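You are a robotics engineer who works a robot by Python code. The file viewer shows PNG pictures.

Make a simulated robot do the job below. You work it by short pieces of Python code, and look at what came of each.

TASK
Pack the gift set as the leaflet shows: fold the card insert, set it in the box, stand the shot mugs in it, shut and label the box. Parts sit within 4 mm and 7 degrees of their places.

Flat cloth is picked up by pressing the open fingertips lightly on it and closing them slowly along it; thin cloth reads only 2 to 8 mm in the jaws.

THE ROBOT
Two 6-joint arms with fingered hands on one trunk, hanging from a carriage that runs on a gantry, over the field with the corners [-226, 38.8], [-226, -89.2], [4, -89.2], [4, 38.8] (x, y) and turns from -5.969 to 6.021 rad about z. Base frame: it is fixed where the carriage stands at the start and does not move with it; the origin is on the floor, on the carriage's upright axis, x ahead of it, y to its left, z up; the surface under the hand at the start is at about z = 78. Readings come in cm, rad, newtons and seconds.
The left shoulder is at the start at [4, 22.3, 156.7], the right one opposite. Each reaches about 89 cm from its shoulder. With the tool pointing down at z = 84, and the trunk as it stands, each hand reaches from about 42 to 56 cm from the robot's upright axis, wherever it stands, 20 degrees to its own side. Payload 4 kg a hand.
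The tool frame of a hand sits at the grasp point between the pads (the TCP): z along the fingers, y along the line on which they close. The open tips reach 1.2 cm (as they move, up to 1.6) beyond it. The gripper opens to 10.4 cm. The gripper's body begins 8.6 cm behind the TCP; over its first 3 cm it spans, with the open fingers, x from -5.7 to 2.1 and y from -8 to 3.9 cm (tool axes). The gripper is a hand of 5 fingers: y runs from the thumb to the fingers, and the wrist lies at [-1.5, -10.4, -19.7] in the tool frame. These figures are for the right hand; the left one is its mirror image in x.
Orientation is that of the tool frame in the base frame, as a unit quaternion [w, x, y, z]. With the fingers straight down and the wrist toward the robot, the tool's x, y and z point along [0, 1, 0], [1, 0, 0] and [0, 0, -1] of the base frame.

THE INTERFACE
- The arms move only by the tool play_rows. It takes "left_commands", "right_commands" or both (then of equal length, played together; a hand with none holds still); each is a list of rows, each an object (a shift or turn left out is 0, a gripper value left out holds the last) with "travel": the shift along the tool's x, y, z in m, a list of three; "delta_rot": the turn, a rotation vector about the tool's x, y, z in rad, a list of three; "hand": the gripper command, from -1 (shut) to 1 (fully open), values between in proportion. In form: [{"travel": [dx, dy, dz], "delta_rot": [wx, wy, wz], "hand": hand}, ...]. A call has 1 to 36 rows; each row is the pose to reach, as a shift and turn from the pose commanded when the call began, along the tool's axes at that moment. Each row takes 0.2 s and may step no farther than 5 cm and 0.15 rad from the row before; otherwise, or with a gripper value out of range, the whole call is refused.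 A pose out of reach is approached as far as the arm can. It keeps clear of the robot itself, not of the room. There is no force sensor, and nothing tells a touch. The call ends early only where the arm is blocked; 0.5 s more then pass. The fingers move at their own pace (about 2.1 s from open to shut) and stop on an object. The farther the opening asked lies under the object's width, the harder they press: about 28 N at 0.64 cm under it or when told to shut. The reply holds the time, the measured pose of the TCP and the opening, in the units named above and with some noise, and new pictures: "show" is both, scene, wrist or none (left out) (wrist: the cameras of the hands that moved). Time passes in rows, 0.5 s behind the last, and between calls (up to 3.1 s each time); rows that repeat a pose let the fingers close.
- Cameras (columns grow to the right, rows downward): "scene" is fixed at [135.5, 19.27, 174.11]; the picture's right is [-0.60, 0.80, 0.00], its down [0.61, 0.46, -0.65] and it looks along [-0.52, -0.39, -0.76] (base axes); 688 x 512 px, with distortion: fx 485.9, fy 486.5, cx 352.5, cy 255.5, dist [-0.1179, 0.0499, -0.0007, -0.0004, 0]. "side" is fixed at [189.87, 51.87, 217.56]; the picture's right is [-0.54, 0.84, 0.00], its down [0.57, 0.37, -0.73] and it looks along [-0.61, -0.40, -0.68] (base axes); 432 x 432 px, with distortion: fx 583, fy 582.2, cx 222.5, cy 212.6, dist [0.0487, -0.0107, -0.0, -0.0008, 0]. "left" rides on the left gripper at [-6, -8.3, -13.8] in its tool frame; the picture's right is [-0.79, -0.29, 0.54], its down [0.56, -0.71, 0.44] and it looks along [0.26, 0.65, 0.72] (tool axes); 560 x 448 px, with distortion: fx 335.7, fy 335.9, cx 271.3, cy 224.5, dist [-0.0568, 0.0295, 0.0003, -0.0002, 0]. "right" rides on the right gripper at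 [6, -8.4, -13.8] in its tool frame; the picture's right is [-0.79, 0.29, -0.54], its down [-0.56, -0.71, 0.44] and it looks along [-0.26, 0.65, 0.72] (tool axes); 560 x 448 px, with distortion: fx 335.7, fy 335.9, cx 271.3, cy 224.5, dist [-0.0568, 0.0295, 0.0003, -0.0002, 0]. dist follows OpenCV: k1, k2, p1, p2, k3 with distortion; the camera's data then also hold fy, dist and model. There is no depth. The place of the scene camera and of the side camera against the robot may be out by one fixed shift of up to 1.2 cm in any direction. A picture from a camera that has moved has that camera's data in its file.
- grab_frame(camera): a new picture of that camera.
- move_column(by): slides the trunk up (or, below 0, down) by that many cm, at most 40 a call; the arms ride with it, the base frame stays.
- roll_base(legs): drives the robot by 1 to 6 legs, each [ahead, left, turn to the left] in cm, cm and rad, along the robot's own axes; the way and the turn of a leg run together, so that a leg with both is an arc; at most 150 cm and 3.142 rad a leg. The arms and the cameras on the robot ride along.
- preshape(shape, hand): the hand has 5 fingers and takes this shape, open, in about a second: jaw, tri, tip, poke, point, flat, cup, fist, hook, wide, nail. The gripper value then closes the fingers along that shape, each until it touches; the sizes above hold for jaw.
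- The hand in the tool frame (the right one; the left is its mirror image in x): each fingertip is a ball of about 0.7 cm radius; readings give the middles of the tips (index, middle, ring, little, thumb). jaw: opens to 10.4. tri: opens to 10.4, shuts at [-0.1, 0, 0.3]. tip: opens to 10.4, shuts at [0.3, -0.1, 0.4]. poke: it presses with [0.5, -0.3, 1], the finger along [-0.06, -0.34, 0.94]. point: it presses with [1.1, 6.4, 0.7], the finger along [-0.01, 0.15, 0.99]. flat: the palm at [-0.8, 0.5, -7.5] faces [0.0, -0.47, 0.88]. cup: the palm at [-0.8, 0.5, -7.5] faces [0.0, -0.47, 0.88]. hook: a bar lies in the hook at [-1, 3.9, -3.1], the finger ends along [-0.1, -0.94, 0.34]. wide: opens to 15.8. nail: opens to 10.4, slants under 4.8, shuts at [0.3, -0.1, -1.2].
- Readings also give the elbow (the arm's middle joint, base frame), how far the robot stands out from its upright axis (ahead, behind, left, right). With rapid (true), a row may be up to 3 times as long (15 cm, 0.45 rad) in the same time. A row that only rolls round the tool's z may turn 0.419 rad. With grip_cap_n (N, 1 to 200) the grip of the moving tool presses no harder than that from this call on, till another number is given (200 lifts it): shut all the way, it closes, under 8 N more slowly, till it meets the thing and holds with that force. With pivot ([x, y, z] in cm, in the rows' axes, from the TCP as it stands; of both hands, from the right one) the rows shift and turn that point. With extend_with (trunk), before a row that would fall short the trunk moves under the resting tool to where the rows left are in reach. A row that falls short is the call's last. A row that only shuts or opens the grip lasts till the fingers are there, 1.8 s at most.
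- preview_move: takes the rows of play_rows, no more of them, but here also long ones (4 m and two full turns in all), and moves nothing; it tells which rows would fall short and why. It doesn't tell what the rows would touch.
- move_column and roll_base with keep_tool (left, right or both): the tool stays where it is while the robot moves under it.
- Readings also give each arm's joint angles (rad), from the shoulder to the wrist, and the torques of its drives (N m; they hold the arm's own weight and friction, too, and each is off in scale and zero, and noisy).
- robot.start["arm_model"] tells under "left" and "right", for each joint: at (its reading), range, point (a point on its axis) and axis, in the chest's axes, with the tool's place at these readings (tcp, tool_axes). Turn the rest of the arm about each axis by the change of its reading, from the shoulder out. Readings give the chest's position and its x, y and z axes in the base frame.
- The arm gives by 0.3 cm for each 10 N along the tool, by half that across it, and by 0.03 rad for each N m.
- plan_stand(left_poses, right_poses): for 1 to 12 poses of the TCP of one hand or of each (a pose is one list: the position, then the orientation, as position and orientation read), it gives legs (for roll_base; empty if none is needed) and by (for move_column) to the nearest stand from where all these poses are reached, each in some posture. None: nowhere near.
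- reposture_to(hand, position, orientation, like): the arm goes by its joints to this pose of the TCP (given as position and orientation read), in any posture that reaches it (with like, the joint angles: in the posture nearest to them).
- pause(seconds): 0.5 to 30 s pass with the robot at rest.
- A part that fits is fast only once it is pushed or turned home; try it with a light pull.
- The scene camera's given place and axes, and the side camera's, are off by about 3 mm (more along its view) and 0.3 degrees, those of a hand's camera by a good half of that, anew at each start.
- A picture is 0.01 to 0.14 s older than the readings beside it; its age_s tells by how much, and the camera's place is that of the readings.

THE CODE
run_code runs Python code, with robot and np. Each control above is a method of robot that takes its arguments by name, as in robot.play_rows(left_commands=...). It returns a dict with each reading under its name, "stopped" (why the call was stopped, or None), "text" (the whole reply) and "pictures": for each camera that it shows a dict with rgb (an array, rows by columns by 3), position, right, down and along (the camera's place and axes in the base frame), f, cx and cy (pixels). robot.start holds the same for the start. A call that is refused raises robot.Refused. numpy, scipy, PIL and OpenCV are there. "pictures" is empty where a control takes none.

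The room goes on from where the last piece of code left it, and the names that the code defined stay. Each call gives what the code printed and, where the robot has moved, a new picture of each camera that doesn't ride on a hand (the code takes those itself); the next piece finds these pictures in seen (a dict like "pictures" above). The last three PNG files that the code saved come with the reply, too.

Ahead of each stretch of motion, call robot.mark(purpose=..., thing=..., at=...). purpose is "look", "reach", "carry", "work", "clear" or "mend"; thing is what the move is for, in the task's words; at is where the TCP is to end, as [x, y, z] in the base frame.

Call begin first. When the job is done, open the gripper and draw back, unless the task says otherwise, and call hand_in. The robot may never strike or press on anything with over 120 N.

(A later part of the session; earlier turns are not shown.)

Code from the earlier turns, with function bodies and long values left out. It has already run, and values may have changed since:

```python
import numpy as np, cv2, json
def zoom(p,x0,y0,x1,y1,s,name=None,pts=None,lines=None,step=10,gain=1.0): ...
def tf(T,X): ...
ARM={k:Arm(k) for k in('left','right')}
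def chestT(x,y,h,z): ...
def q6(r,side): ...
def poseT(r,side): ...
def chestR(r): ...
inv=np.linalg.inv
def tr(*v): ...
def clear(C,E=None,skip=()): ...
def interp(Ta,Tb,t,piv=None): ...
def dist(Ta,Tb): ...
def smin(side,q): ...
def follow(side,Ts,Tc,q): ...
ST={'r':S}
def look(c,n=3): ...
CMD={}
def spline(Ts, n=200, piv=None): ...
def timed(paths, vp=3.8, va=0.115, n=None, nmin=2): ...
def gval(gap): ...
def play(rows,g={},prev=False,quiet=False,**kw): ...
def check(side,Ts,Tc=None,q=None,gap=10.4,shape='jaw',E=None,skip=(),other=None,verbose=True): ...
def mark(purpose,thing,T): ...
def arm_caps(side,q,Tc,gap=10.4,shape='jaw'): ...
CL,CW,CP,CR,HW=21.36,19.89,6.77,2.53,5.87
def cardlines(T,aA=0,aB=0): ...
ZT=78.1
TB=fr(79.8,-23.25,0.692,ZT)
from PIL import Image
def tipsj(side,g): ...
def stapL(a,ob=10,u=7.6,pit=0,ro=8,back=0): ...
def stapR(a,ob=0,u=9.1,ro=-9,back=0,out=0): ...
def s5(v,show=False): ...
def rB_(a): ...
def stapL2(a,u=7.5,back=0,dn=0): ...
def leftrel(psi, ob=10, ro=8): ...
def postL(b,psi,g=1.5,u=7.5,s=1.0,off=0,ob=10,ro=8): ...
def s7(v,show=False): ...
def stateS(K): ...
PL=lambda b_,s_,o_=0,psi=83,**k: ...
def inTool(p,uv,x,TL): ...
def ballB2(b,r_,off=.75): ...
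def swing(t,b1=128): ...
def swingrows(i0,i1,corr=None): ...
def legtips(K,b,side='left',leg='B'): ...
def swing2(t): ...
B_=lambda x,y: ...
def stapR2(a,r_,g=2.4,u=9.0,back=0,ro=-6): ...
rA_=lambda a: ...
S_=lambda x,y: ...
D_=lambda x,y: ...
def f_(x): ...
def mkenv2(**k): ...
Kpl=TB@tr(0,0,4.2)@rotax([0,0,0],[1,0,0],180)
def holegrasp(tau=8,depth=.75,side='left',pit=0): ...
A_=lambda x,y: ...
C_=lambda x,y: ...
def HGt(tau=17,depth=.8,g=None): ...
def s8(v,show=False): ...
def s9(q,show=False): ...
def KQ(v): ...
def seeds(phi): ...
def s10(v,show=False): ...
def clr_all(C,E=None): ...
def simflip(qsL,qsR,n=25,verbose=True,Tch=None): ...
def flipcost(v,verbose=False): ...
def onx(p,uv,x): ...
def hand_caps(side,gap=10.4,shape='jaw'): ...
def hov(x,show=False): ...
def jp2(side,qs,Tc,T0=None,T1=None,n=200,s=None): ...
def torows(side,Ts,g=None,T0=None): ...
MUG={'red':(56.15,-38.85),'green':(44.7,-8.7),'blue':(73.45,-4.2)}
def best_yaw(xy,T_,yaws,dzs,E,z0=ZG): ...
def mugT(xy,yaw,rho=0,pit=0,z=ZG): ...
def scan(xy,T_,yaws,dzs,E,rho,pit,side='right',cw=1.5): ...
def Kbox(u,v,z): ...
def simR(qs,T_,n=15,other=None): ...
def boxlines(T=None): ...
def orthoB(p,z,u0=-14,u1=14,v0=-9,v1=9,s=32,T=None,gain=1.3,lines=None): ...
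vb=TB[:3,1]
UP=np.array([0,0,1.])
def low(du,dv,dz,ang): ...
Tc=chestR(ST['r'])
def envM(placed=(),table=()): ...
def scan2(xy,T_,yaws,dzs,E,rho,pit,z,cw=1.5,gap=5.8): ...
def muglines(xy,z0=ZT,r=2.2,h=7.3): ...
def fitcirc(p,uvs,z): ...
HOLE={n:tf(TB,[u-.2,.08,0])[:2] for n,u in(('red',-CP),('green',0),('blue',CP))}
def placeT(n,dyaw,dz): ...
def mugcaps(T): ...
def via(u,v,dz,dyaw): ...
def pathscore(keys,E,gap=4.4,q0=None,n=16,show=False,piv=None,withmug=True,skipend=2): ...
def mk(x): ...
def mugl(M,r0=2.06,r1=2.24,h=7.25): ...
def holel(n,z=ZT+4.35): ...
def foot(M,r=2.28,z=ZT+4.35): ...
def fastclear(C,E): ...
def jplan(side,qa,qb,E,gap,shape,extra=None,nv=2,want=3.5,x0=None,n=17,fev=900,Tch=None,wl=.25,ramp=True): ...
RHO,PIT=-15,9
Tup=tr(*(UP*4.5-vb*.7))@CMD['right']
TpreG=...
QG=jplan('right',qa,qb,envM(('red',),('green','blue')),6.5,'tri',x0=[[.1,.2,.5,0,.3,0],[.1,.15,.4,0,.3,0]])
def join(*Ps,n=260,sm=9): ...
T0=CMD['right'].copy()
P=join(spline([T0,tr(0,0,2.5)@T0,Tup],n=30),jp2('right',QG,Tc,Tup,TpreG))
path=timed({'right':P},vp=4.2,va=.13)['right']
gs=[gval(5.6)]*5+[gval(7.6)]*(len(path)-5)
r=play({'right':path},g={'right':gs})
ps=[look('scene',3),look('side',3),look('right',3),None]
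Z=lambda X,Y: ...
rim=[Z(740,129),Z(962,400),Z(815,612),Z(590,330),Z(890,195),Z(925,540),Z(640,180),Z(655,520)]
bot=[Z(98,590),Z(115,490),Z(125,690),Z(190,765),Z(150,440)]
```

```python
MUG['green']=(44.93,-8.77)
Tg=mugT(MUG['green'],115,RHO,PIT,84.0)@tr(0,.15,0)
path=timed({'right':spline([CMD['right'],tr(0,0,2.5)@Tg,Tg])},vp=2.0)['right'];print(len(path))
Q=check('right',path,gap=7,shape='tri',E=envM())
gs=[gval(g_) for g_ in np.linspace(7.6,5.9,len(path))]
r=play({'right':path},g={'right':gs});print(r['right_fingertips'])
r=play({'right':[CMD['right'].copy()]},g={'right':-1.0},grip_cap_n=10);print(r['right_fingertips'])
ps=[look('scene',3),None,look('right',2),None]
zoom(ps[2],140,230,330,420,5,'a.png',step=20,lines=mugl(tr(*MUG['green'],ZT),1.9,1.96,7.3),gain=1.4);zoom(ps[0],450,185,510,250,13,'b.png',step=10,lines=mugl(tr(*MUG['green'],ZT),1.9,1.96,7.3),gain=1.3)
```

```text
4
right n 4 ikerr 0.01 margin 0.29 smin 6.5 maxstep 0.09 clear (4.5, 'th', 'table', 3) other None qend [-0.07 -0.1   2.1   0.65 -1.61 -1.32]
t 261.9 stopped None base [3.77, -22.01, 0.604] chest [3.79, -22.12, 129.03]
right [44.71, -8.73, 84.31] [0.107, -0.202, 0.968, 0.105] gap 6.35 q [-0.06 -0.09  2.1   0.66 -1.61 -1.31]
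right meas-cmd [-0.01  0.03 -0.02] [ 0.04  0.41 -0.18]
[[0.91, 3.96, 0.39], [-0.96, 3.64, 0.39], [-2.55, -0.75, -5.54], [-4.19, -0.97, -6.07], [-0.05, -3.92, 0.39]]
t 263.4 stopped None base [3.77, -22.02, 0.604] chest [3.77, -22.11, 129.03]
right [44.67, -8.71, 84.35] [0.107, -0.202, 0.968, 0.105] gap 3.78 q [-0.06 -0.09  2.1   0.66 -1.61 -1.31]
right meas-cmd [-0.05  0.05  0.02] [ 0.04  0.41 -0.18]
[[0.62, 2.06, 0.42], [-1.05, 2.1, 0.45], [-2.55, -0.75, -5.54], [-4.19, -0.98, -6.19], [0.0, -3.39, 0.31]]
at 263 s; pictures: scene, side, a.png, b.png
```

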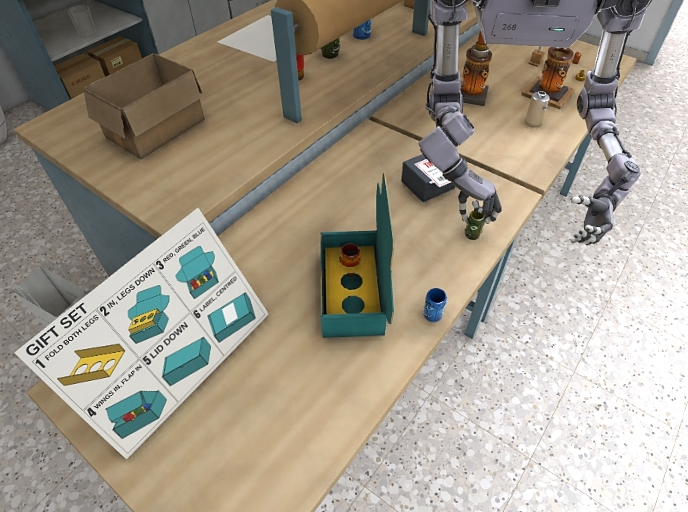

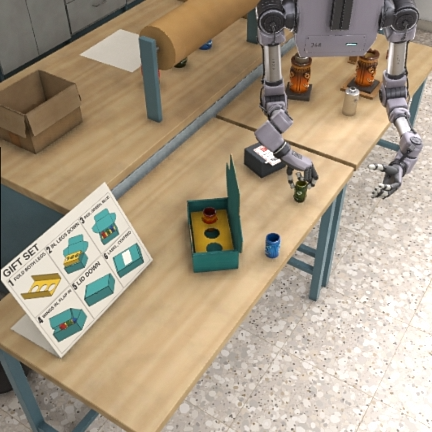

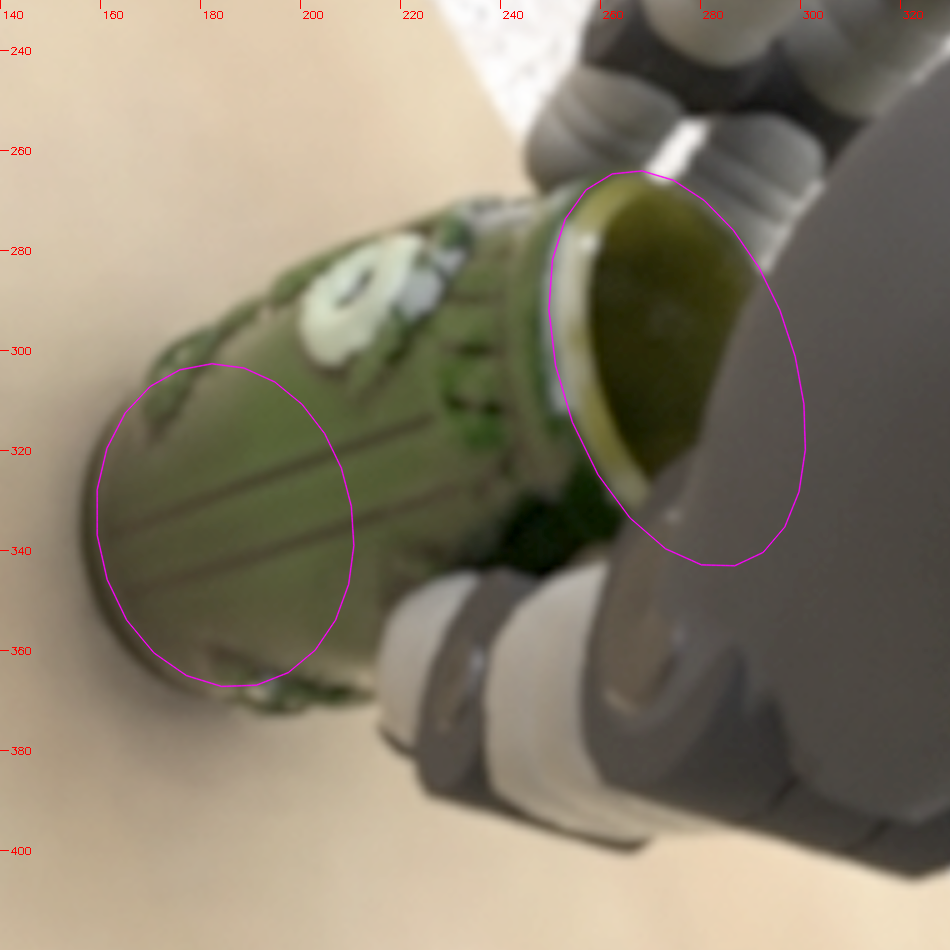

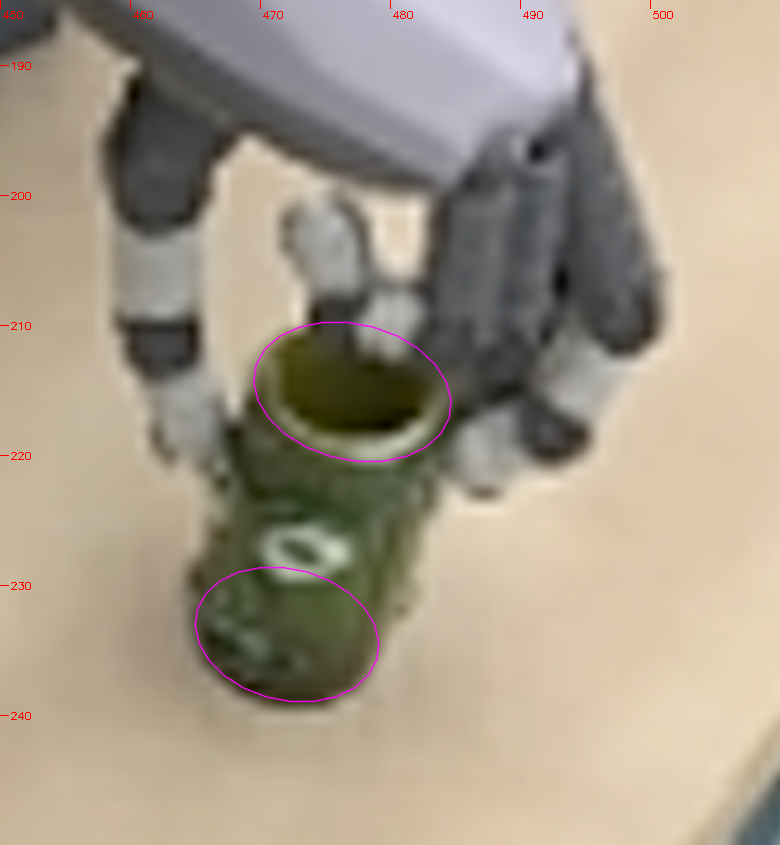

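```python
Tgrip=poseT(ST['r'],'right');MinH=inv(Tgrip)@tr(44.95,-8.9,ZT)
HOLE['green']=tf(TB,[-7.25+CP,-.02,0])[:2]
T0=CMD['right'].copy();Ta=tr(0,0,4)@T0;Tb=tr(*(-vb*.6))@placeT('green',-15,10);Tend=placeT('green',-15,5.6)
qa,e=ARM['right'].ik(inv(Tc)@Ta,q6(ST['r'],'right'));qb,e2=ARM['right'].ik(inv(Tc)@Tb,np.array([.6,.55,1.1,1.2,-1.4,-1.5]),it=60);print(qa,qb,e,e2)
QG=jplan('right',qa,qb,envM(('red',),('blue',)),4.2,'tri',extra=mugcaps,x0=[[.15,.3,.4,0,.2,0],[.2,.45,.45,-.05,.2,0]],fev=600)
```

```text
[-0.03 -0.11  2.2   0.64 -1.72 -1.25] [ 0.64  0.62  1.2   1.24 -1.46 -1.34] 0.0011366686611213482 0.013644918861347584
cost 6.235297836159514 [ 0.13  0.28  0.39 -0.02  0.19 -0.01  0.13  0.35  0.41 -0.04  0.19 -0.  ]
[-18.  34.  10.] [-0.  -0.1  2.2  0.6 -1.7 -1.2] 6.6 (3.8, 'mug', 'table')
[-14.  29.  14.] [ 0.1  0.   2.2  0.7 -1.7 -1.3] 6.5 (4.9, 'elbow', 'printer')
[-10.  26.  18.] [ 0.1  0.1  2.2  0.7 -1.6 -1.3] 6.4 (4.5, 'elbow', 'printer')
[-8. 23. 23.] [ 0.2  0.2  2.2  0.7 -1.5 -1.3] 6.3 (5.4, 'elbow', 'printer')
[-6. 20. 27.] [ 0.3  0.3  2.3  0.8 -1.5 -1.3] 6.2 (6.6, 'elbow', 'printer')
[-5. 18. 30.] [ 0.3  0.4  2.3  0.8 -1.5 -1.3] 6.0 (7.4, 'mug', 'flap')
[-4. 16. 33.] [ 0.4  0.5  2.2  0.8 -1.4 -1.3] 5.9 (5.4, 'mug', 'flap')
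[-3. 14. 36.] [ 0.4  0.5  2.2  0.9 -1.4 -1.3] 6.0 (3.9, 'mug', 'flap')
[-2. 11. 37.] [ 0.5  0.6  2.2  0.9 -1.4 -1.3] 6.1 (3.5, 'mug', 'flap')
[-1.  7. 38.] [ 0.5  0.7  2.1  0.9 -1.4 -1.3] 6.3 (4.3, 'mug', 'flap')
[-0.  4. 38.] [ 0.5  0.7  2.   1.  -1.4 -1.3] 6.6 (5.5, 'mug', 'flap')
[ 0.  3. 37.] [ 0.6  0.7  1.9  1.  -1.4 -1.3] 7.0 (5.7, 'mug', 'flap')
[ 1.  1. 35.] [ 0.6  0.7  1.8  1.  -1.4 -1.3] 7.5 (5.2, 'f0', 'flap')
[ 1. -1. 32.] [ 0.6  0.7  1.7  1.1 -1.4 -1.3] 7.9 (4.3, 'f0', 'flap')
[ 1. -2. 28.] [ 0.6  0.7  1.5  1.1 -1.4 -1.3] 8.0 (3.1, 'f0', 'flap')
[ 1. -2. 22.] [ 0.6  0.7  1.4  1.2 -1.4 -1.3] 7.6 (3.2, 'f0', 'flap')
[-0. -0. 16.] [ 0.6  0.6  1.2  1.2 -1.5 -1.3] 6.6 (2.2, 'f0', 'flap')
rows 19.58618113383203
at 263 s; pictures: none, as the robot has not moved
```

```python
P=join(spline([T0,Ta],n=20),jp2('right',QG,Tc,Ta,Tb),spline([Tb,placeT('green',-15,8),Tend],n=30))
mark('carry','green shot mug',placeT('green',-15,0))
r=play({'right':[tr(0,0,dz)@T0 for dz in(.8,2,3)]});print(r['right_fingertips'])
p=look('right',2);Mn=poseT(r,'right')@MinH
zoom(p,140,230,330,420,5,'a.png',step=20,lines=mugl(Mn,1.9,1.96,7.3),gain=1.4)
```

```text
t 264.5 stopped None base [3.78, -22.02, 0.604] chest [3.77, -22.11, 129.03]
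right [44.62, -8.6, 87.45] [0.107, -0.202, 0.968, 0.105] gap 3.4 q [-0.03 -0.11  2.17  0.65 -1.7  -1.25]
right meas-cmd [-0.1   0.16  0.12] [ 0.04  0.41 -0.18]
[[0.68, 2.0, 0.36], [-0.97, 1.9, 0.42], [-2.73, -0.65, -6.5], [-4.26, -0.91, -6.86], [0.0, -3.32, 0.34]]
at 264 s; pictures: scene, side, a.png
```

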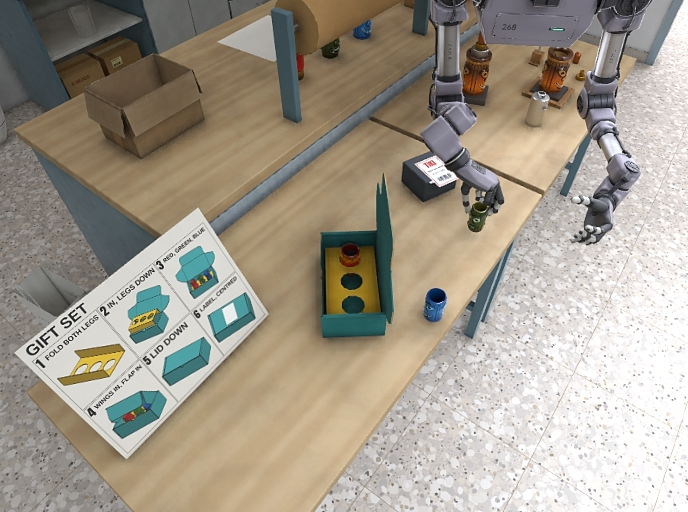

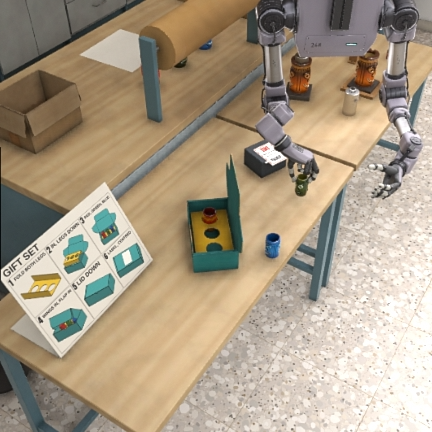

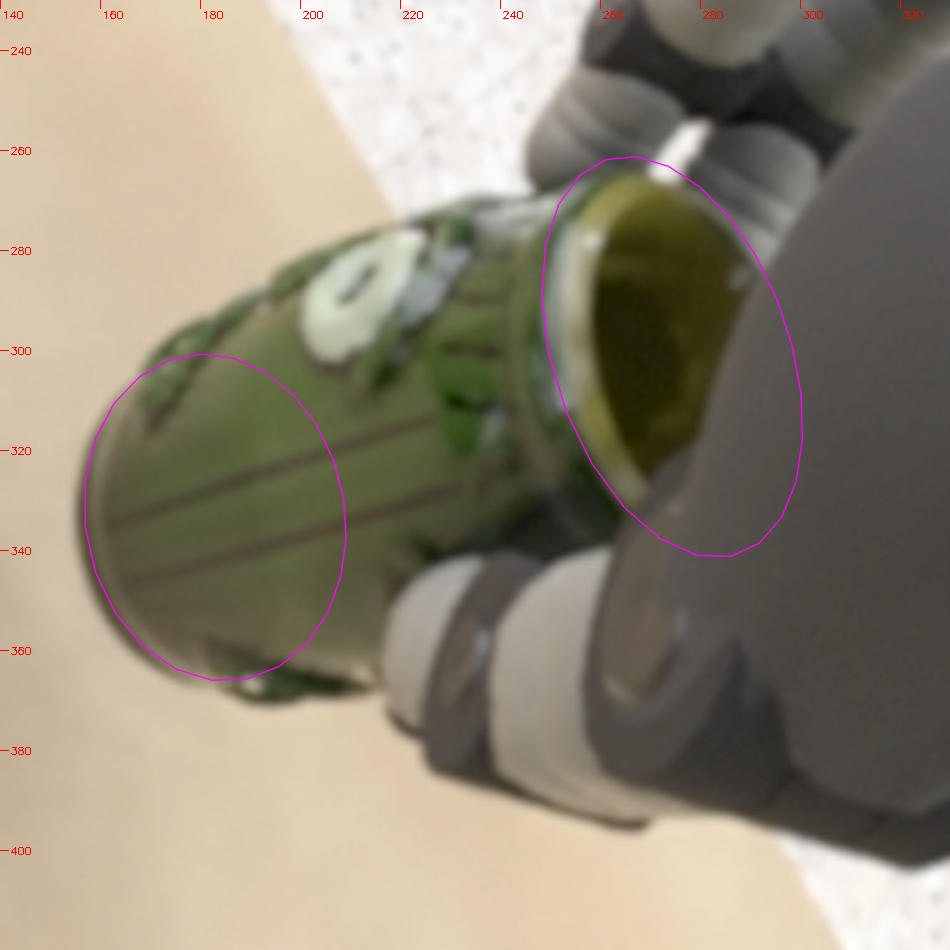

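```python
P=join(spline([CMD['right'],Ta],n=10),jp2('right',QG,Tc,Ta,Tb),spline([Tb,placeT('green',-15,8),Tend],n=30))
path=timed({'right':P},vp=3.8,va=.12)['right'];print(len(path),min(clear(mugcaps(T),envM(('red',),('blue',)))[0] for T in path[:-3]))
Q=check('right',path,gap=4.2,shape='tri',E=envM(('red',),('blue',)))
r=play({'right':path});print(r['right_fingertips'])
ps=[look('scene',4),None,look('right',3),None];Mn=poseT(r,'right')@MinH;print(tf(inv(TB),Mn[:3,3]))
L=mugl(Mn,1.9,1.96,7.3)+holel('green')+holel('blue')
zoom(ps[2],80,210,340,440,4,'a.png',step=20,lines=L,gain=1.5);zoom(ps[0],315,215,390,320,10,'b.png',step=10,lines=L,gain=1.3)
Image.fromarray(orthoB(ps[2],4.35,-7,7,-8,8,s=55,gain=1.7,lines=foot(Mn)+holel('green'))).save('c.png')
```

```text
23 (3.4, 'mug', 'flap')
right n 23 ikerr 0.02 margin 0.26 smin 5.9 maxstep 0.13 clear (1.6, 'f0', 'lid', 21) other None qend [ 0.62  0.58  1.12  1.22 -1.4  -1.43]
t 269.6 stopped None base [3.78, -22.02, 0.604] chest [3.77, -22.12, 129.03]
right [79.17, -23.37, 90.27] [0.118, -0.072, 0.986, 0.093] gap 3.29 q [ 0.62  0.58  1.12  1.22 -1.4  -1.42]
right meas-cmd [-0.05 -0.05  0.11] [ 0.34  0.25 -0.16]
[[0.68, 2.0, 0.36], [-0.97, 1.9, 0.42], [-2.79, -0.44, -6.45], [-4.3, -0.84, -6.92], [0.0, -3.32, 0.34]]
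[-0.55  0.02  5.92]
at 270 s; pictures: scene, side, a.png, b.png, c.png
```

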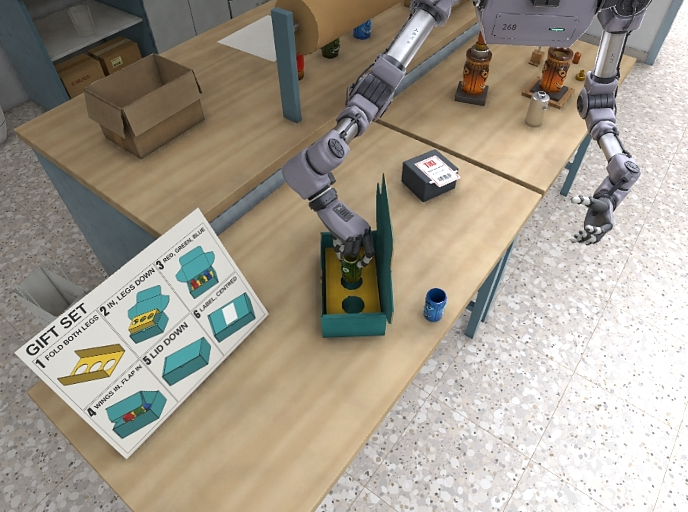

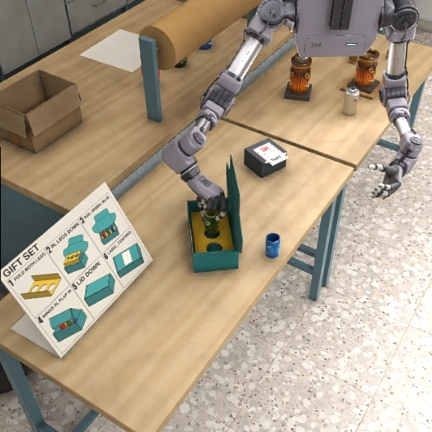

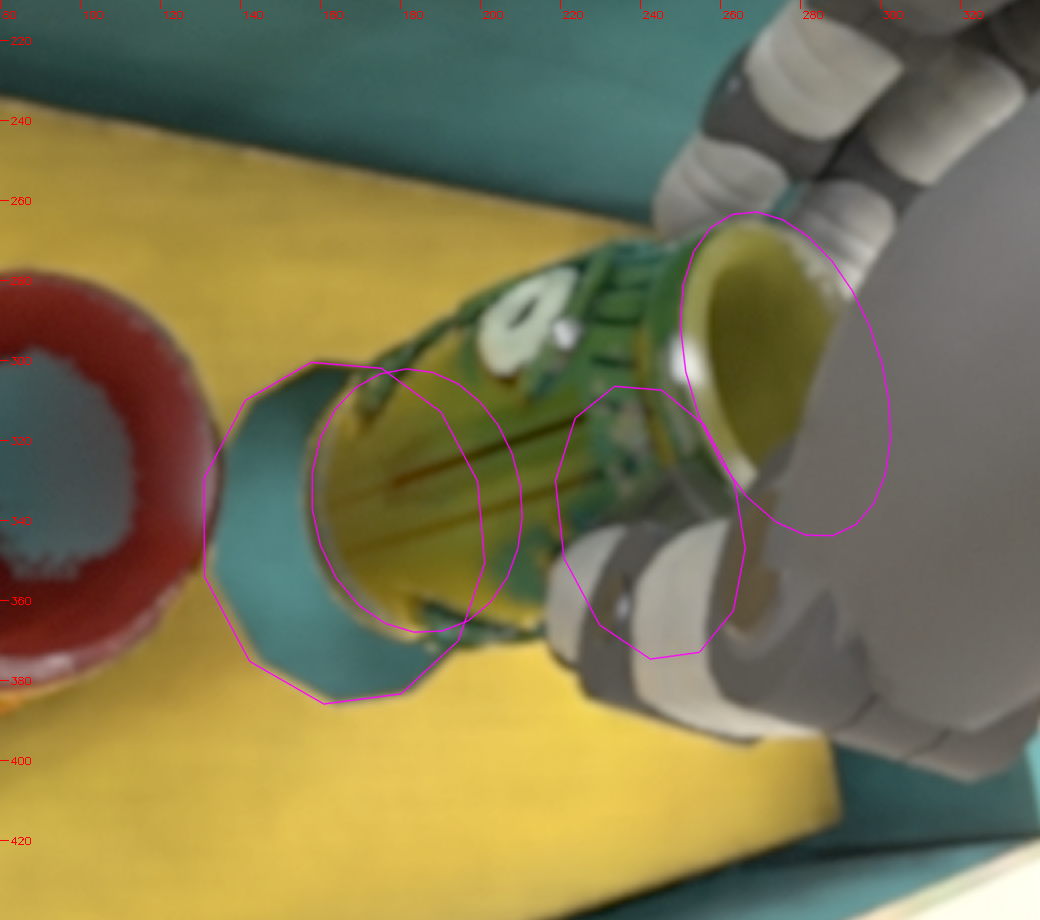

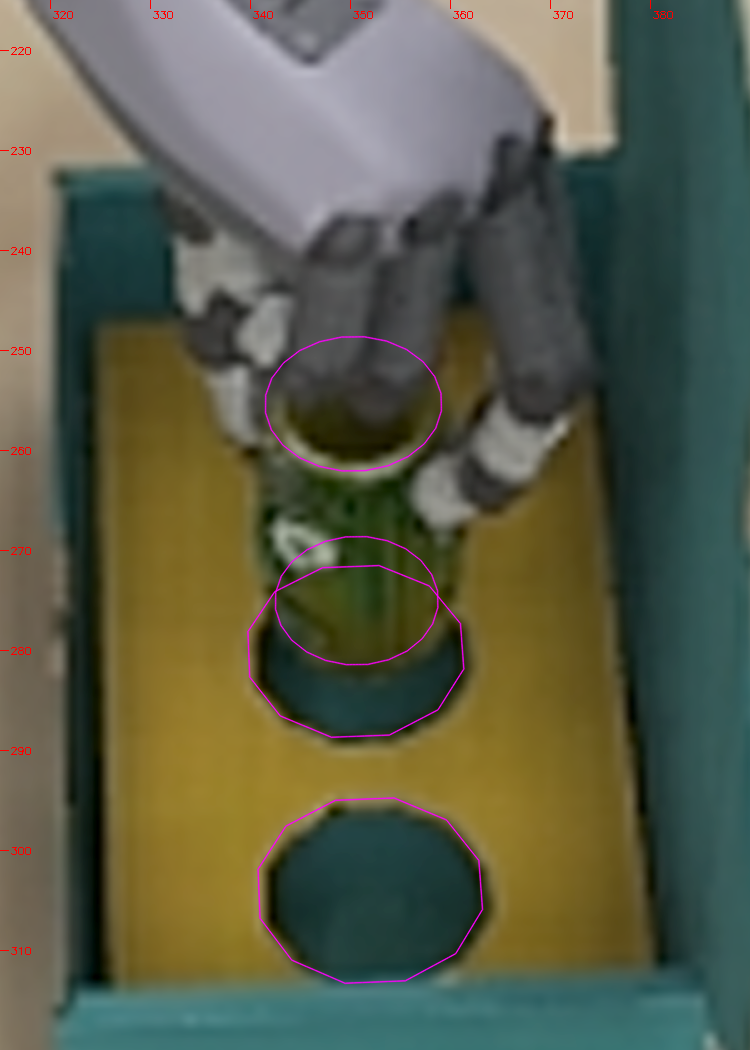

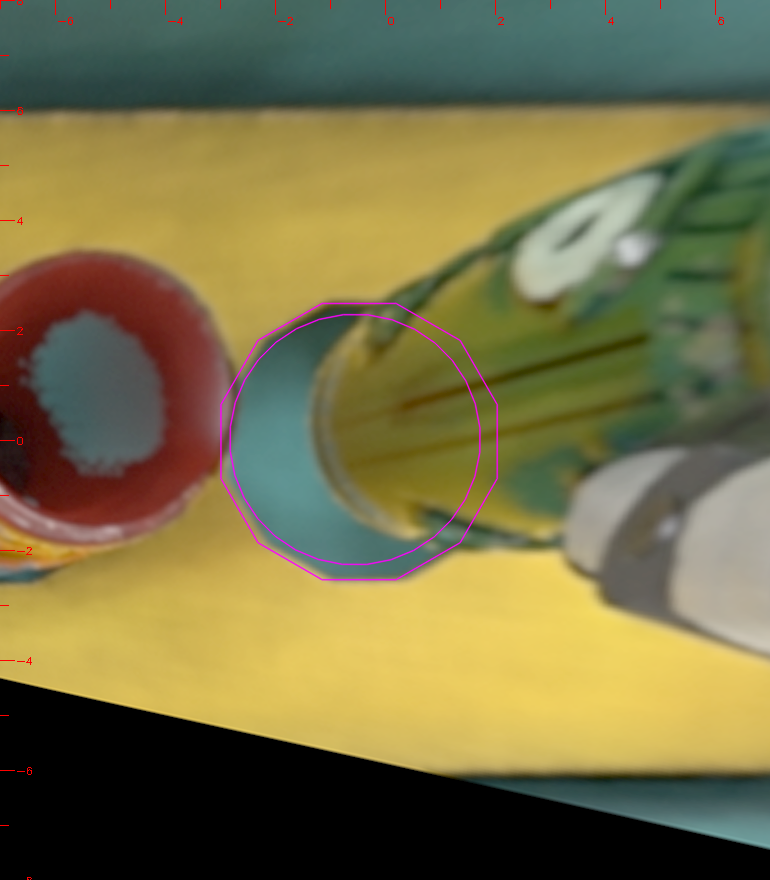

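```python
HOLE['green']=tf(TB,[-7.13+CP,0,0])[:2]
rows=[placeT('green',-15,dz) for dz in(5.0,4.2,3.3,2.2,1.1,.4,-.03)]
r=play({'right':rows});print(r['right_fingertips'])
ps=[look('scene',3),None,look('right',2),None];Mn=poseT(r,'right')@MinH;print(tf(inv(TB),Mn[:3,3]))
zoom(ps[2],80,210,340,440,4,'a.png',step=20,lines=mugl(Mn,1.9,1.96,7.3),gain=1.5);zoom(ps[0],315,215,390,320,10,'b.png',step=10,gain=1.3)
HOLE['blue']=tf(TB,[-7.15+2*CP,0,0])[:2]
for h,z,y in((34.6,129,-22.1),(34.6,124,-22.1),(44,129,-22.1),(44,125,-22.1),(50,127,-22.1)):
  T_=chestT(3.77,y,np.radians(h),z);o=[];print('--',h,z)
  for rho in(-35,-25,-15):
    for pit in(5,9,13):
      b=scan2(HOLE['blue'],T_,range(80,141,10),(6,0),envM(('red','green')),rho,pit,84.2,cw=1.3,gap=5.2)
      if b[0]<.3:continue
      a=scan2(MUG['blue'],T_,range(20,141,20),(4,0),envM(),rho,pit,84,cw=4,gap=8);o.append((min(a[0],b[0]),rho,pit,a[:5],b))
  for x in sorted(o,key=lambda x:-x[0])[:3]:print(x)
```

```text
t 271.2 stopped None base [3.77, -22.02, 0.602] chest [3.73, -22.16, 129.05]
right [79.3, -23.15, 84.88] [0.12, -0.072, 0.986, 0.088] gap 3.29 q [ 0.65  0.53  0.93  1.19 -1.33 -1.58]
right meas-cmd [-0.    0.07  0.35] [-0.21 -0.02 -0.25]
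[[0.68, 2.0, 0.36], [-0.97, 1.9, 0.42], [-2.79, -0.44, -6.45], [-4.3, -0.84, -6.92], [0.0, -3.32, 0.34]]
[-0.33  0.04  0.53]
-- 34.6 129
(0.62, -35, 5, (1.18, 80, 0.34, 8.4, (4.7, 'th', 'table')), (0.62, 110, 0.63, 2.9, (0.8, 'f0', 'lid'), [0.8, 0.5, 0.7, 1.2, -1.1, -2.1]))
(0.58, -25, 5, (1.15, 60, 0.29, 8.1, (4.7, 'th', 'table')), (0.58, 100, 0.59, 2.6, (0.9, 'f0', 'lid'), [0.9, 0.4, 0.6, 1.0, -1.1, -1.8]))
(0.31, -15, 5, (1.18, 60, 0.36, 9.4, (4.7, 'th', 'table')), (0.31, 80, 0.72, 4.2, (0.4, 'th', 'green0'), [0.8, 0.4, 0.8, 0.9, -1.1, -1.3]))
-- 34.6 124
(0.7, -35, 9, (0.7, 60, 0.22, 7.3, (2.8, 'elbow', 'printer')), (0.77, 110, 0.72, 4.6, (1.0, 'th', 'green0'), [0.7, 0.5, 0.9, 1.3, -1.2, -1.9]))
(0.69, -35, 5, (0.85, 60, 0.21, 7.7, (3.5, 'elbow', 'printer')), (0.69, 110, 0.7, 5.3, (0.9, 'f0', 'lid'), [0.7, 0.5, 0.9, 1.2, -1.2, -1.9]))
(0.69, -25, 5, (1.02, 60, 0.28, 9.2, (4.1, 'elbow', 'printer')), (0.69, 100, 0.66, 5.1, (0.9, 'f0', 'lid'), [0.8, 0.5, 0.9, 1.0, -1.2, -1.6]))
-- 44 129
(0.77, -35, 9, (1.07, 20, 0.3, 7.4, (4.3, 'th', 'table')), (0.77, 110, 0.88, 4.5, (1.0, 'th', 'green0'), [0.5, 0.7, 0.9, 1.5, -1.1, -2.0]))
(0.69, -35, 5, (1.18, 20, 0.3, 7.4, (4.7, 'th', 'table')), (0.69, 110, 0.91, 5.1, (0.9, 'f0', 'lid'), [0.5, 0.7, 1.0, 1.4, -1.1, -1.9]))
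(0.69, -25, 5, (1.18, 20, 0.34, 8.3, (4.7, 'th', 'table')), (0.69, 100, 0.84, 5.2, (0.9, 'f0', 'lid'), [0.5, 0.7, 1.0, 1.2, -1.1, -1.6]))
-- 44 125
(0.97, -35, 5, (1.18, 20, 0.29, 8.3, (4.7, 'th', 'table')), (0.97, 120, 0.7, 4.4, (1.3, 'f0', 'lid'), [0.6, 0.7, 0.9, 1.4, -1.3, -2.0]))
(0.88, -25, 9, (1.1, 20, 0.32, 8.8, (4.4, 'th', 'table')), (0.88, 110, 0.67, 3.9, (1.4, 'f0', 'lid'), [0.7, 0.7, 0.9, 1.4, -1.3, -1.8]))
(0.88, -15, 5, (1.18, 20, 0.38, 9.7, (4.7, 'th', 'table')), (0.88, 100, 0.6, 4.0, (1.3, 'f0', 'lid'), [0.7, 0.7, 0.8, 1.2, -1.3, -1.5]))
-- 50 127
(0.97, -35, 5, (1.18, 20, 0.41, 8.8, (4.7, 'th', 'table')), (0.97, 120, 0.84, 4.4, (1.3, 'f0', 'lid'), [0.4, 0.9, 1.0, 1.6, -1.2, -2.1]))
(0.95, -15, 5, (1.18, 20, 0.51, 9.9, (4.7, 'th', 'table')), (0.95, 100, 0.73, 4.3, (1.3, 'f0', 'lid'), [0.5, 0.8, 0.9, 1.4, -1.2, -1.5]))
(0.91, -25, 9, (1.1, 20, 0.45, 9.1, (4.4, 'th', 'table')), (0.91, 110, 0.81, 4.1, (1.4, 'f0', 'lid'), [0.5, 0.9, 0.9, 1.6, -1.2, -1.8]))
at 271 s; pictures: scene, side, a.png, b.png
```

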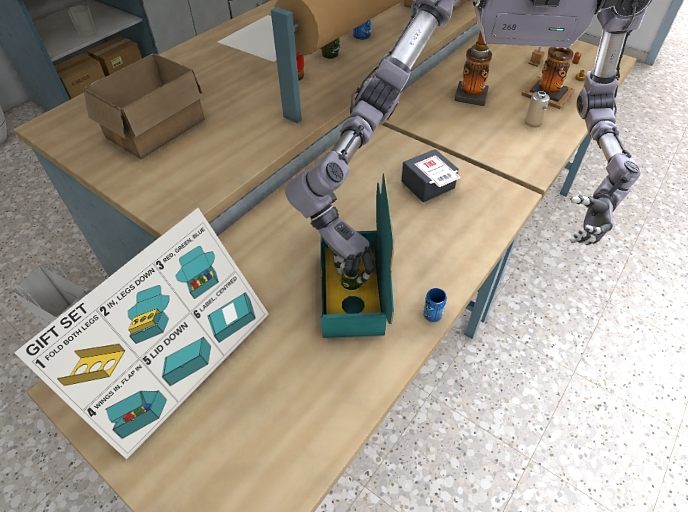

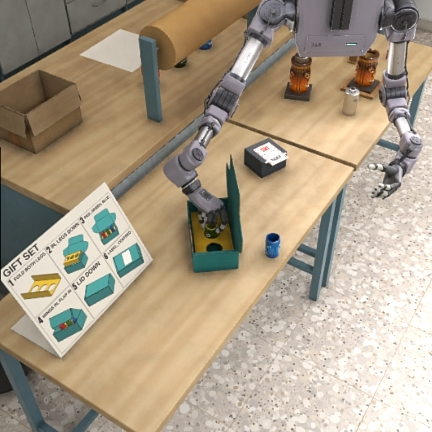

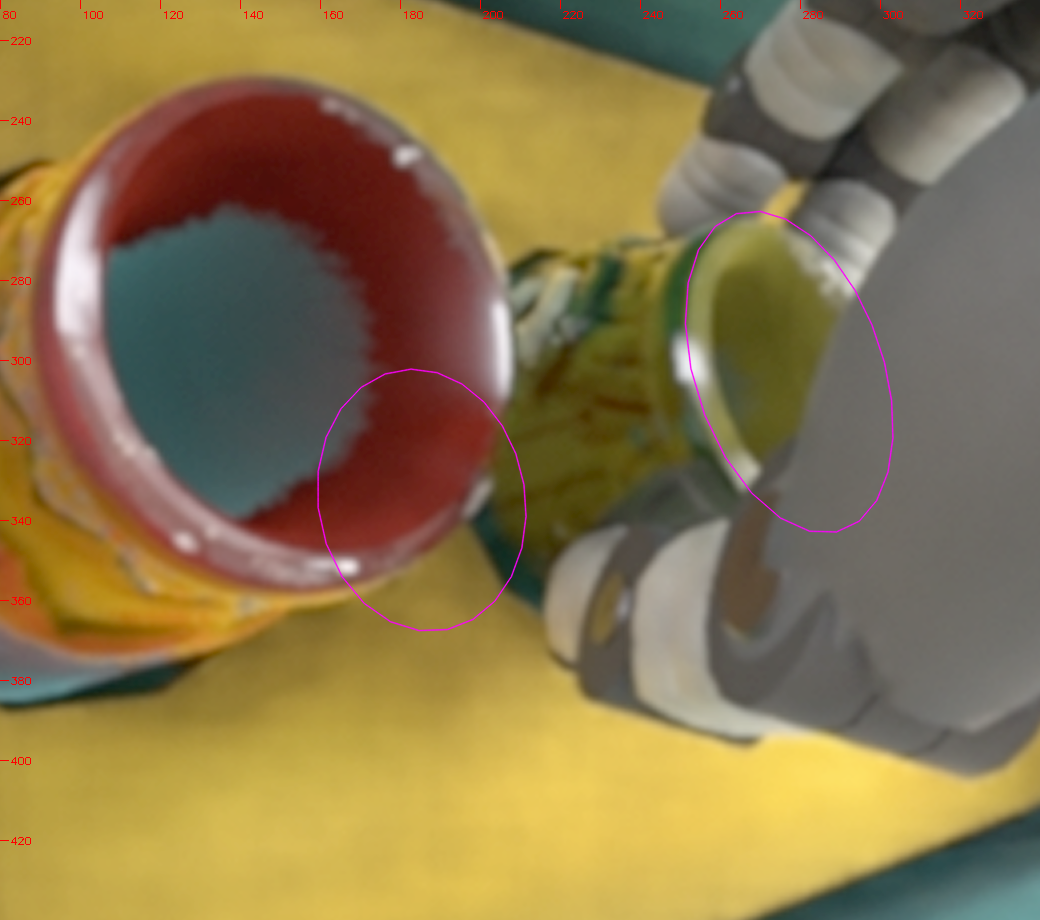

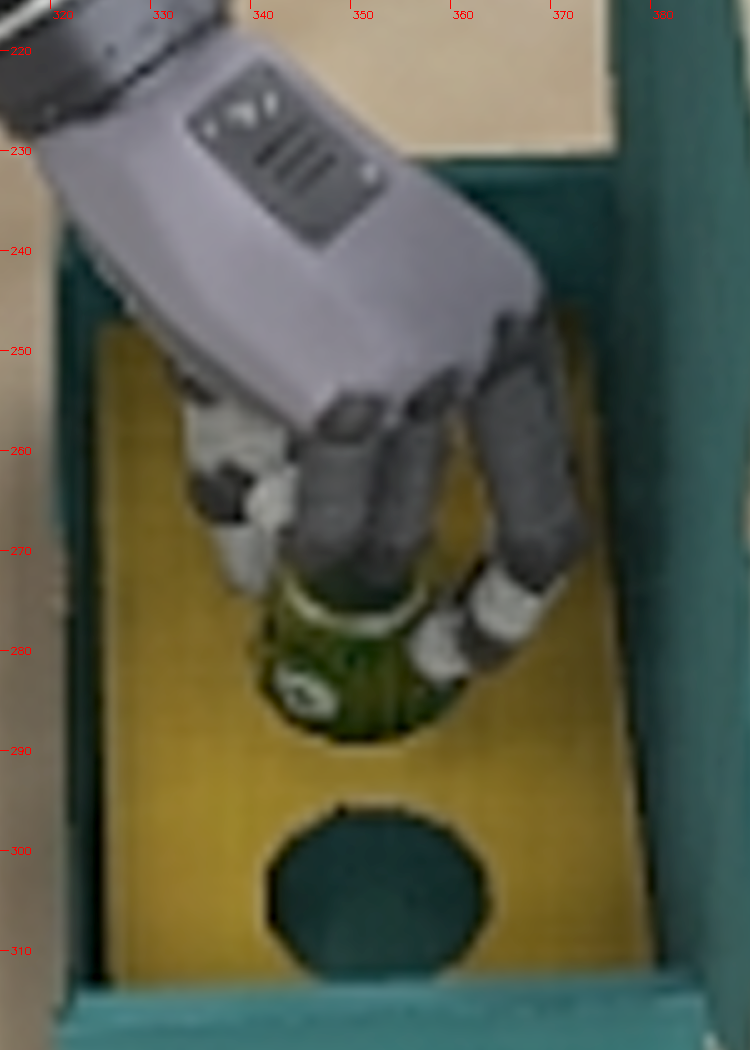

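```python
Tc=chestR(ST['r'])
Eb=envM(('red','green'));El=mkenv2(lid=91.5,mugs=False)
o=[]
for rho in(-35,-30,-25,-20):
  for pit in(0,3,6):
    for yw in(90,95,100,105,110):
      Ts=[tr(0,0,dz)@mugT(HOLE['blue'],yw,rho,pit,84.2) for dz in(10,5,0)]
      q,e=ARM['right'].ik(inv(Tc)@Ts[0],np.array([.8,.45,.9,1.1,-1.2,-1.6]),it=50);Q=follow('right',Ts,Tc,q)
      if Q is None:continue
      c=clear(arm_caps('right',Q[-1],Tc,5.0,'tri'),Eb,skip=[('f0','deck'),('f1','deck'),('th','deck')])
      o.append((min(smin('right',Q[-1])/4.5,min(x[0]+(.25 if x[2]=='lid' else 0) for x in c)/1.2),rho,pit,yw,round(smin('right',Q[-1]),1),c,Q[-1].round(2)))
for x in sorted(o,key=lambda x:-x[0])[:8]:print(x)
```

```text
(np.float64(0.7434058591715984), -35, 3, 110, np.float64(3.3), [(0.8, 'f0', 'lid'), (1.1, 'th', 'green0'), (1.2, 'f0', 'back')], array([ 0.78,  0.44,  0.71,  1.14, -1.13, -2.05]))
(np.float64(0.7419600532253701), -30, 3, 105, np.float64(3.3), [(0.8, 'f0', 'lid'), (1.1, 'th', 'green0'), (1.4, 'f0', 'back')], array([ 0.81,  0.43,  0.7 ,  1.06, -1.13, -1.9 ]))
(0.7083333333333334, -35, 0, 110, np.float64(4.0), [(0.6, 'f0', 'lid'), (1.0, 'f0', 'back'), (1.2, 'th', 'green0')], array([ 0.76,  0.43,  0.77,  1.07, -1.13, -2.  ]))
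(0.7083333333333334, -30, 0, 105, np.float64(3.9), [(0.6, 'f0', 'lid'), (1.1, 'f0', 'back'), (1.2, 'th', 'green0')], array([ 0.79,  0.41,  0.74,  0.98, -1.14, -1.86]))
(0.7083333333333334, -25, 0, 100, np.float64(3.4), [(0.6, 'f0', 'lid'), (0.9, 'fore', 'flap'), (1.1, 'th', 'green0')], array([ 0.84,  0.39,  0.68,  0.91, -1.14, -1.74]))
(0.6666666666666667, -35, 3, 105, np.float64(4.8), [(0.6, 'f0', 'lid'), (0.8, 'th', 'green0'), (1.1, 'f0', 'back')], array([ 0.7 ,  0.44,  0.85,  1.09, -1.07, -1.9 ]))
(0.6666666666666667, -30, 3, 100, np.float64(4.8), [(0.6, 'f0', 'lid'), (0.8, 'th', 'green0'), (1.3, 'f0', 'back')], array([ 0.73,  0.42,  0.83,  1.01, -1.08, -1.75]))
(np.float64(0.6463986972924818), -25, 3, 100, np.float64(2.9), [(0.8, 'f0', 'lid'), (1.0, 'th', 'green0'), (1.7, 'f0', 'back')], array([ 0.85,  0.41,  0.64,  0.99, -1.13, -1.78]))
at 271 s; pictures: none, as the robot has not moved
```

```python
RHO,PIT=-30,3
for yw in(50,65,80,95):print(yw,scan2(MUG['blue'],Tc,[yw],(6,0),envM(),RHO,PIT,84,cw=4,gap=8))
T0=CMD['right'].copy()
Tup=tr(*(UP*4.8-vb*.7))@T0;qa,e=ARM['right'].ik(inv(Tc)@Tup,q6(ST['r'],'right'))
TpreB=tr(0,0,6)@mugT(MUG['blue'],80,RHO,PIT,84)
qb,e=ARM['right'].ik(inv(Tc)@TpreB,np.array([.4,0,1.3,.2,-.9,-1]),it=60);print(qa,qb,e)
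QG=jplan('right',qa,qb,envM(('red','green'),('blue',)),6.5,'tri',x0=[[.05,.35,.65,0,.2,0],[.1,.1,.6,0,.1,0]],fev=700)
```

```text
50 (0.83, 50, 0.21, 6.9, (4.9, 'th', 'table'), [0.5, -0.2, 1.1, -0.5, -0.8, -0.2])
65 (1.09, 65, 0.27, 7.9, (4.9, 'th', 'table'), [0.5, -0.1, 1.2, -0.2, -0.9, -0.6])
80 (1.23, 80, 0.36, 9.1, (4.9, 'th', 'table'), [0.5, -0.0, 1.3, 0.2, -0.9, -1.0])
95 (0.57, 95, 0.45, 9.4, (2.3, 'wristB', 'flap'), [0.5, 0.1, 1.3, 0.5, -1.1, -1.3])
[ 0.65  0.57  1.05  1.21 -1.39 -1.47] [ 0.49 -0.04  1.45  0.15 -1.11 -0.96] 1.7351990808307396e-05
cost 5.894788225255233 [ 0.    0.19  0.38 -0.11  0.13  0.01  0.02  0.1   0.55  0.03  0.07  0.01]
[-0. -0. 11.] [ 0.6  0.6  1.1  1.2 -1.4 -1.5] 5.8 (1.7, 'f0', 'lid')
[ 2. -2. 14.] [ 0.6  0.6  1.2  1.1 -1.3 -1.4] 6.8 (2.8, 'f0', 'lid')
[ 3. -3. 17.] [ 0.6  0.6  1.3  1.  -1.3 -1.4] 7.8 (3.5, 'f0', 'lid')
[ 4. -4. 21.] [ 0.6  0.6  1.4  0.9 -1.2 -1.4] 8.6 (3.6, 'palm', 'flap')
[ 5. -4. 24.] [ 0.6  0.6  1.5  0.8 -1.2 -1.3] 9.3 (3.6, 'f0', 'flap')
[ 6. -4. 28.] [ 0.6  0.6  1.5  0.8 -1.2 -1.3] 9.2 (3.6, 'f0', 'flap')
[ 6. -3. 30.] [ 0.6  0.5  1.6  0.7 -1.2 -1.3] 9.1 (3.6, 'f0', 'flap')
[ 6.  0. 32.] [ 0.6  0.5  1.7  0.7 -1.2 -1.2] 9.0 (3.5, 'f0', 'flap')
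[ 7.  4. 34.] [ 0.6  0.4  1.8  0.6 -1.2 -1.2] 8.9 (3.8, 'f0', 'flap')
[ 7.  7. 35.] [ 0.6  0.4  1.8  0.6 -1.1 -1.2] 8.8 (5.4, 'th', 'flap')
[ 8. 11. 36.] [ 0.6  0.3  1.9  0.6 -1.1 -1.1] 8.8 (5.1, 'th', 'flap')
[ 8. 12. 35.] [ 0.6  0.2  1.9  0.5 -1.1 -1.1] 8.9 (4.8, 'th', 'flap')
[ 8. 14. 33.] [ 0.6  0.2  1.8  0.5 -1.1 -1.1] 9.1 (3.8, 'th', 'flap')
[ 9. 15. 30.] [ 0.5  0.1  1.8  0.4 -1.1 -1.1] 9.4 (3.7, 'th', 'flap')
[ 9. 16. 25.] [ 0.5  0.1  1.7  0.3 -1.1 -1. ] 9.6 (4.9, 'th', 'flap')
[ 8. 17. 19.] [ 0.5  0.   1.6  0.2 -1.1 -1. ] 9.9 (5.2, 'wristB', 'flap')
[ 7. 19. 12.] [ 0.5 -0.   1.4  0.2 -1.1 -1. ] 10.0 (3.9, 'th', 'blue')
rows 17.44692962407025
at 271 s; pictures: none, as the robot has not moved
```

```python
P=join(spline([T0,tr(0,0,2.5)@T0,Tup],n=30),jp2('right',QG,Tc,Tup,TpreB))
path=timed({'right':P},vp=4.2,va=.13)['right'];print(len(path))
Q=check('right',path[1:],gap=6,shape='tri',E=envM(('red',),('blue',)))
gs=[gval(5.6)]*6+[gval(7.6)]*(len(path)-6)
mark('clear','green shot mug',Tup)
r=play({'right':[T0.copy()]},g={'right':gval(5.6)});print(r['right_fingertips'])
assert r['right_finger_gap']>4.9
mark('reach','blue shot mug',mugT(MUG['blue'],80,RHO,PIT,84))
r=play({'right':path},g={'right':gs});print(r['right_fingertips'])
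ps=[look('scene',4),look('side',4),look('right',3),None]
zoom(ps[2],0,0,560,448,2,'a.png',step=40,lines=mugl(tr(*MUG['blue'],ZT)))
L=mugl(tr(*tf(TB,[-7.05,.08,.21])))[1:]+mugl(tr(*tf(TB,[-.28,.1,.21])),1.9,1.96,7.3)[1:]
zoom(ps[0],315,220,390,320,10,'b.png',step=10,gain=1.3,lines=L)
```

```text
19
right n 18 ikerr 0.02 margin 0.36 smin 5.6 maxstep 0.12 clear (1.9, 'f0', 'lid', 0) other None qend [ 0.49 -0.04  1.45  0.15 -1.11 -0.96]
t 272.8 stopped None base [3.77, -22.02, 0.604] chest [3.7, -22.14, 129.03]
right [79.11, -23.19, 84.45] [0.119, -0.073, 0.986, 0.088] gap 5.8 q [ 0.65  0.53  0.92  1.19 -1.32 -1.58]
right meas-cmd [-0.19  0.03 -0.08] [-0.23  0.08 -0.12]
[[0.87, 3.51, 0.48], [-0.99, 3.54, 0.42], [-2.61, -0.73, -5.5], [-4.24, -1.0, -6.21], [0.01, -3.69, 0.28]]
t 277.1 stopped None base [3.78, -22.02, 0.604] chest [3.71, -22.13, 129.03]
right [72.96, -4.25, 90.37] [0.258, 0.092, 0.962, 0.003] gap 7.73 q [ 0.49 -0.04  1.46  0.15 -1.12 -0.96]
right meas-cmd [-0.23 -0.08  0.12] [ 0.09  0.23 -0.1 ]
[[1.04, 4.41, 0.54], [-0.93, 4.46, 0.44], [-2.61, -0.73, -5.5], [-4.24, -1.0, -6.21], [0.05, -4.58, 0.31]]
at 277 s; pictures: scene, side, a.png, b.png
```

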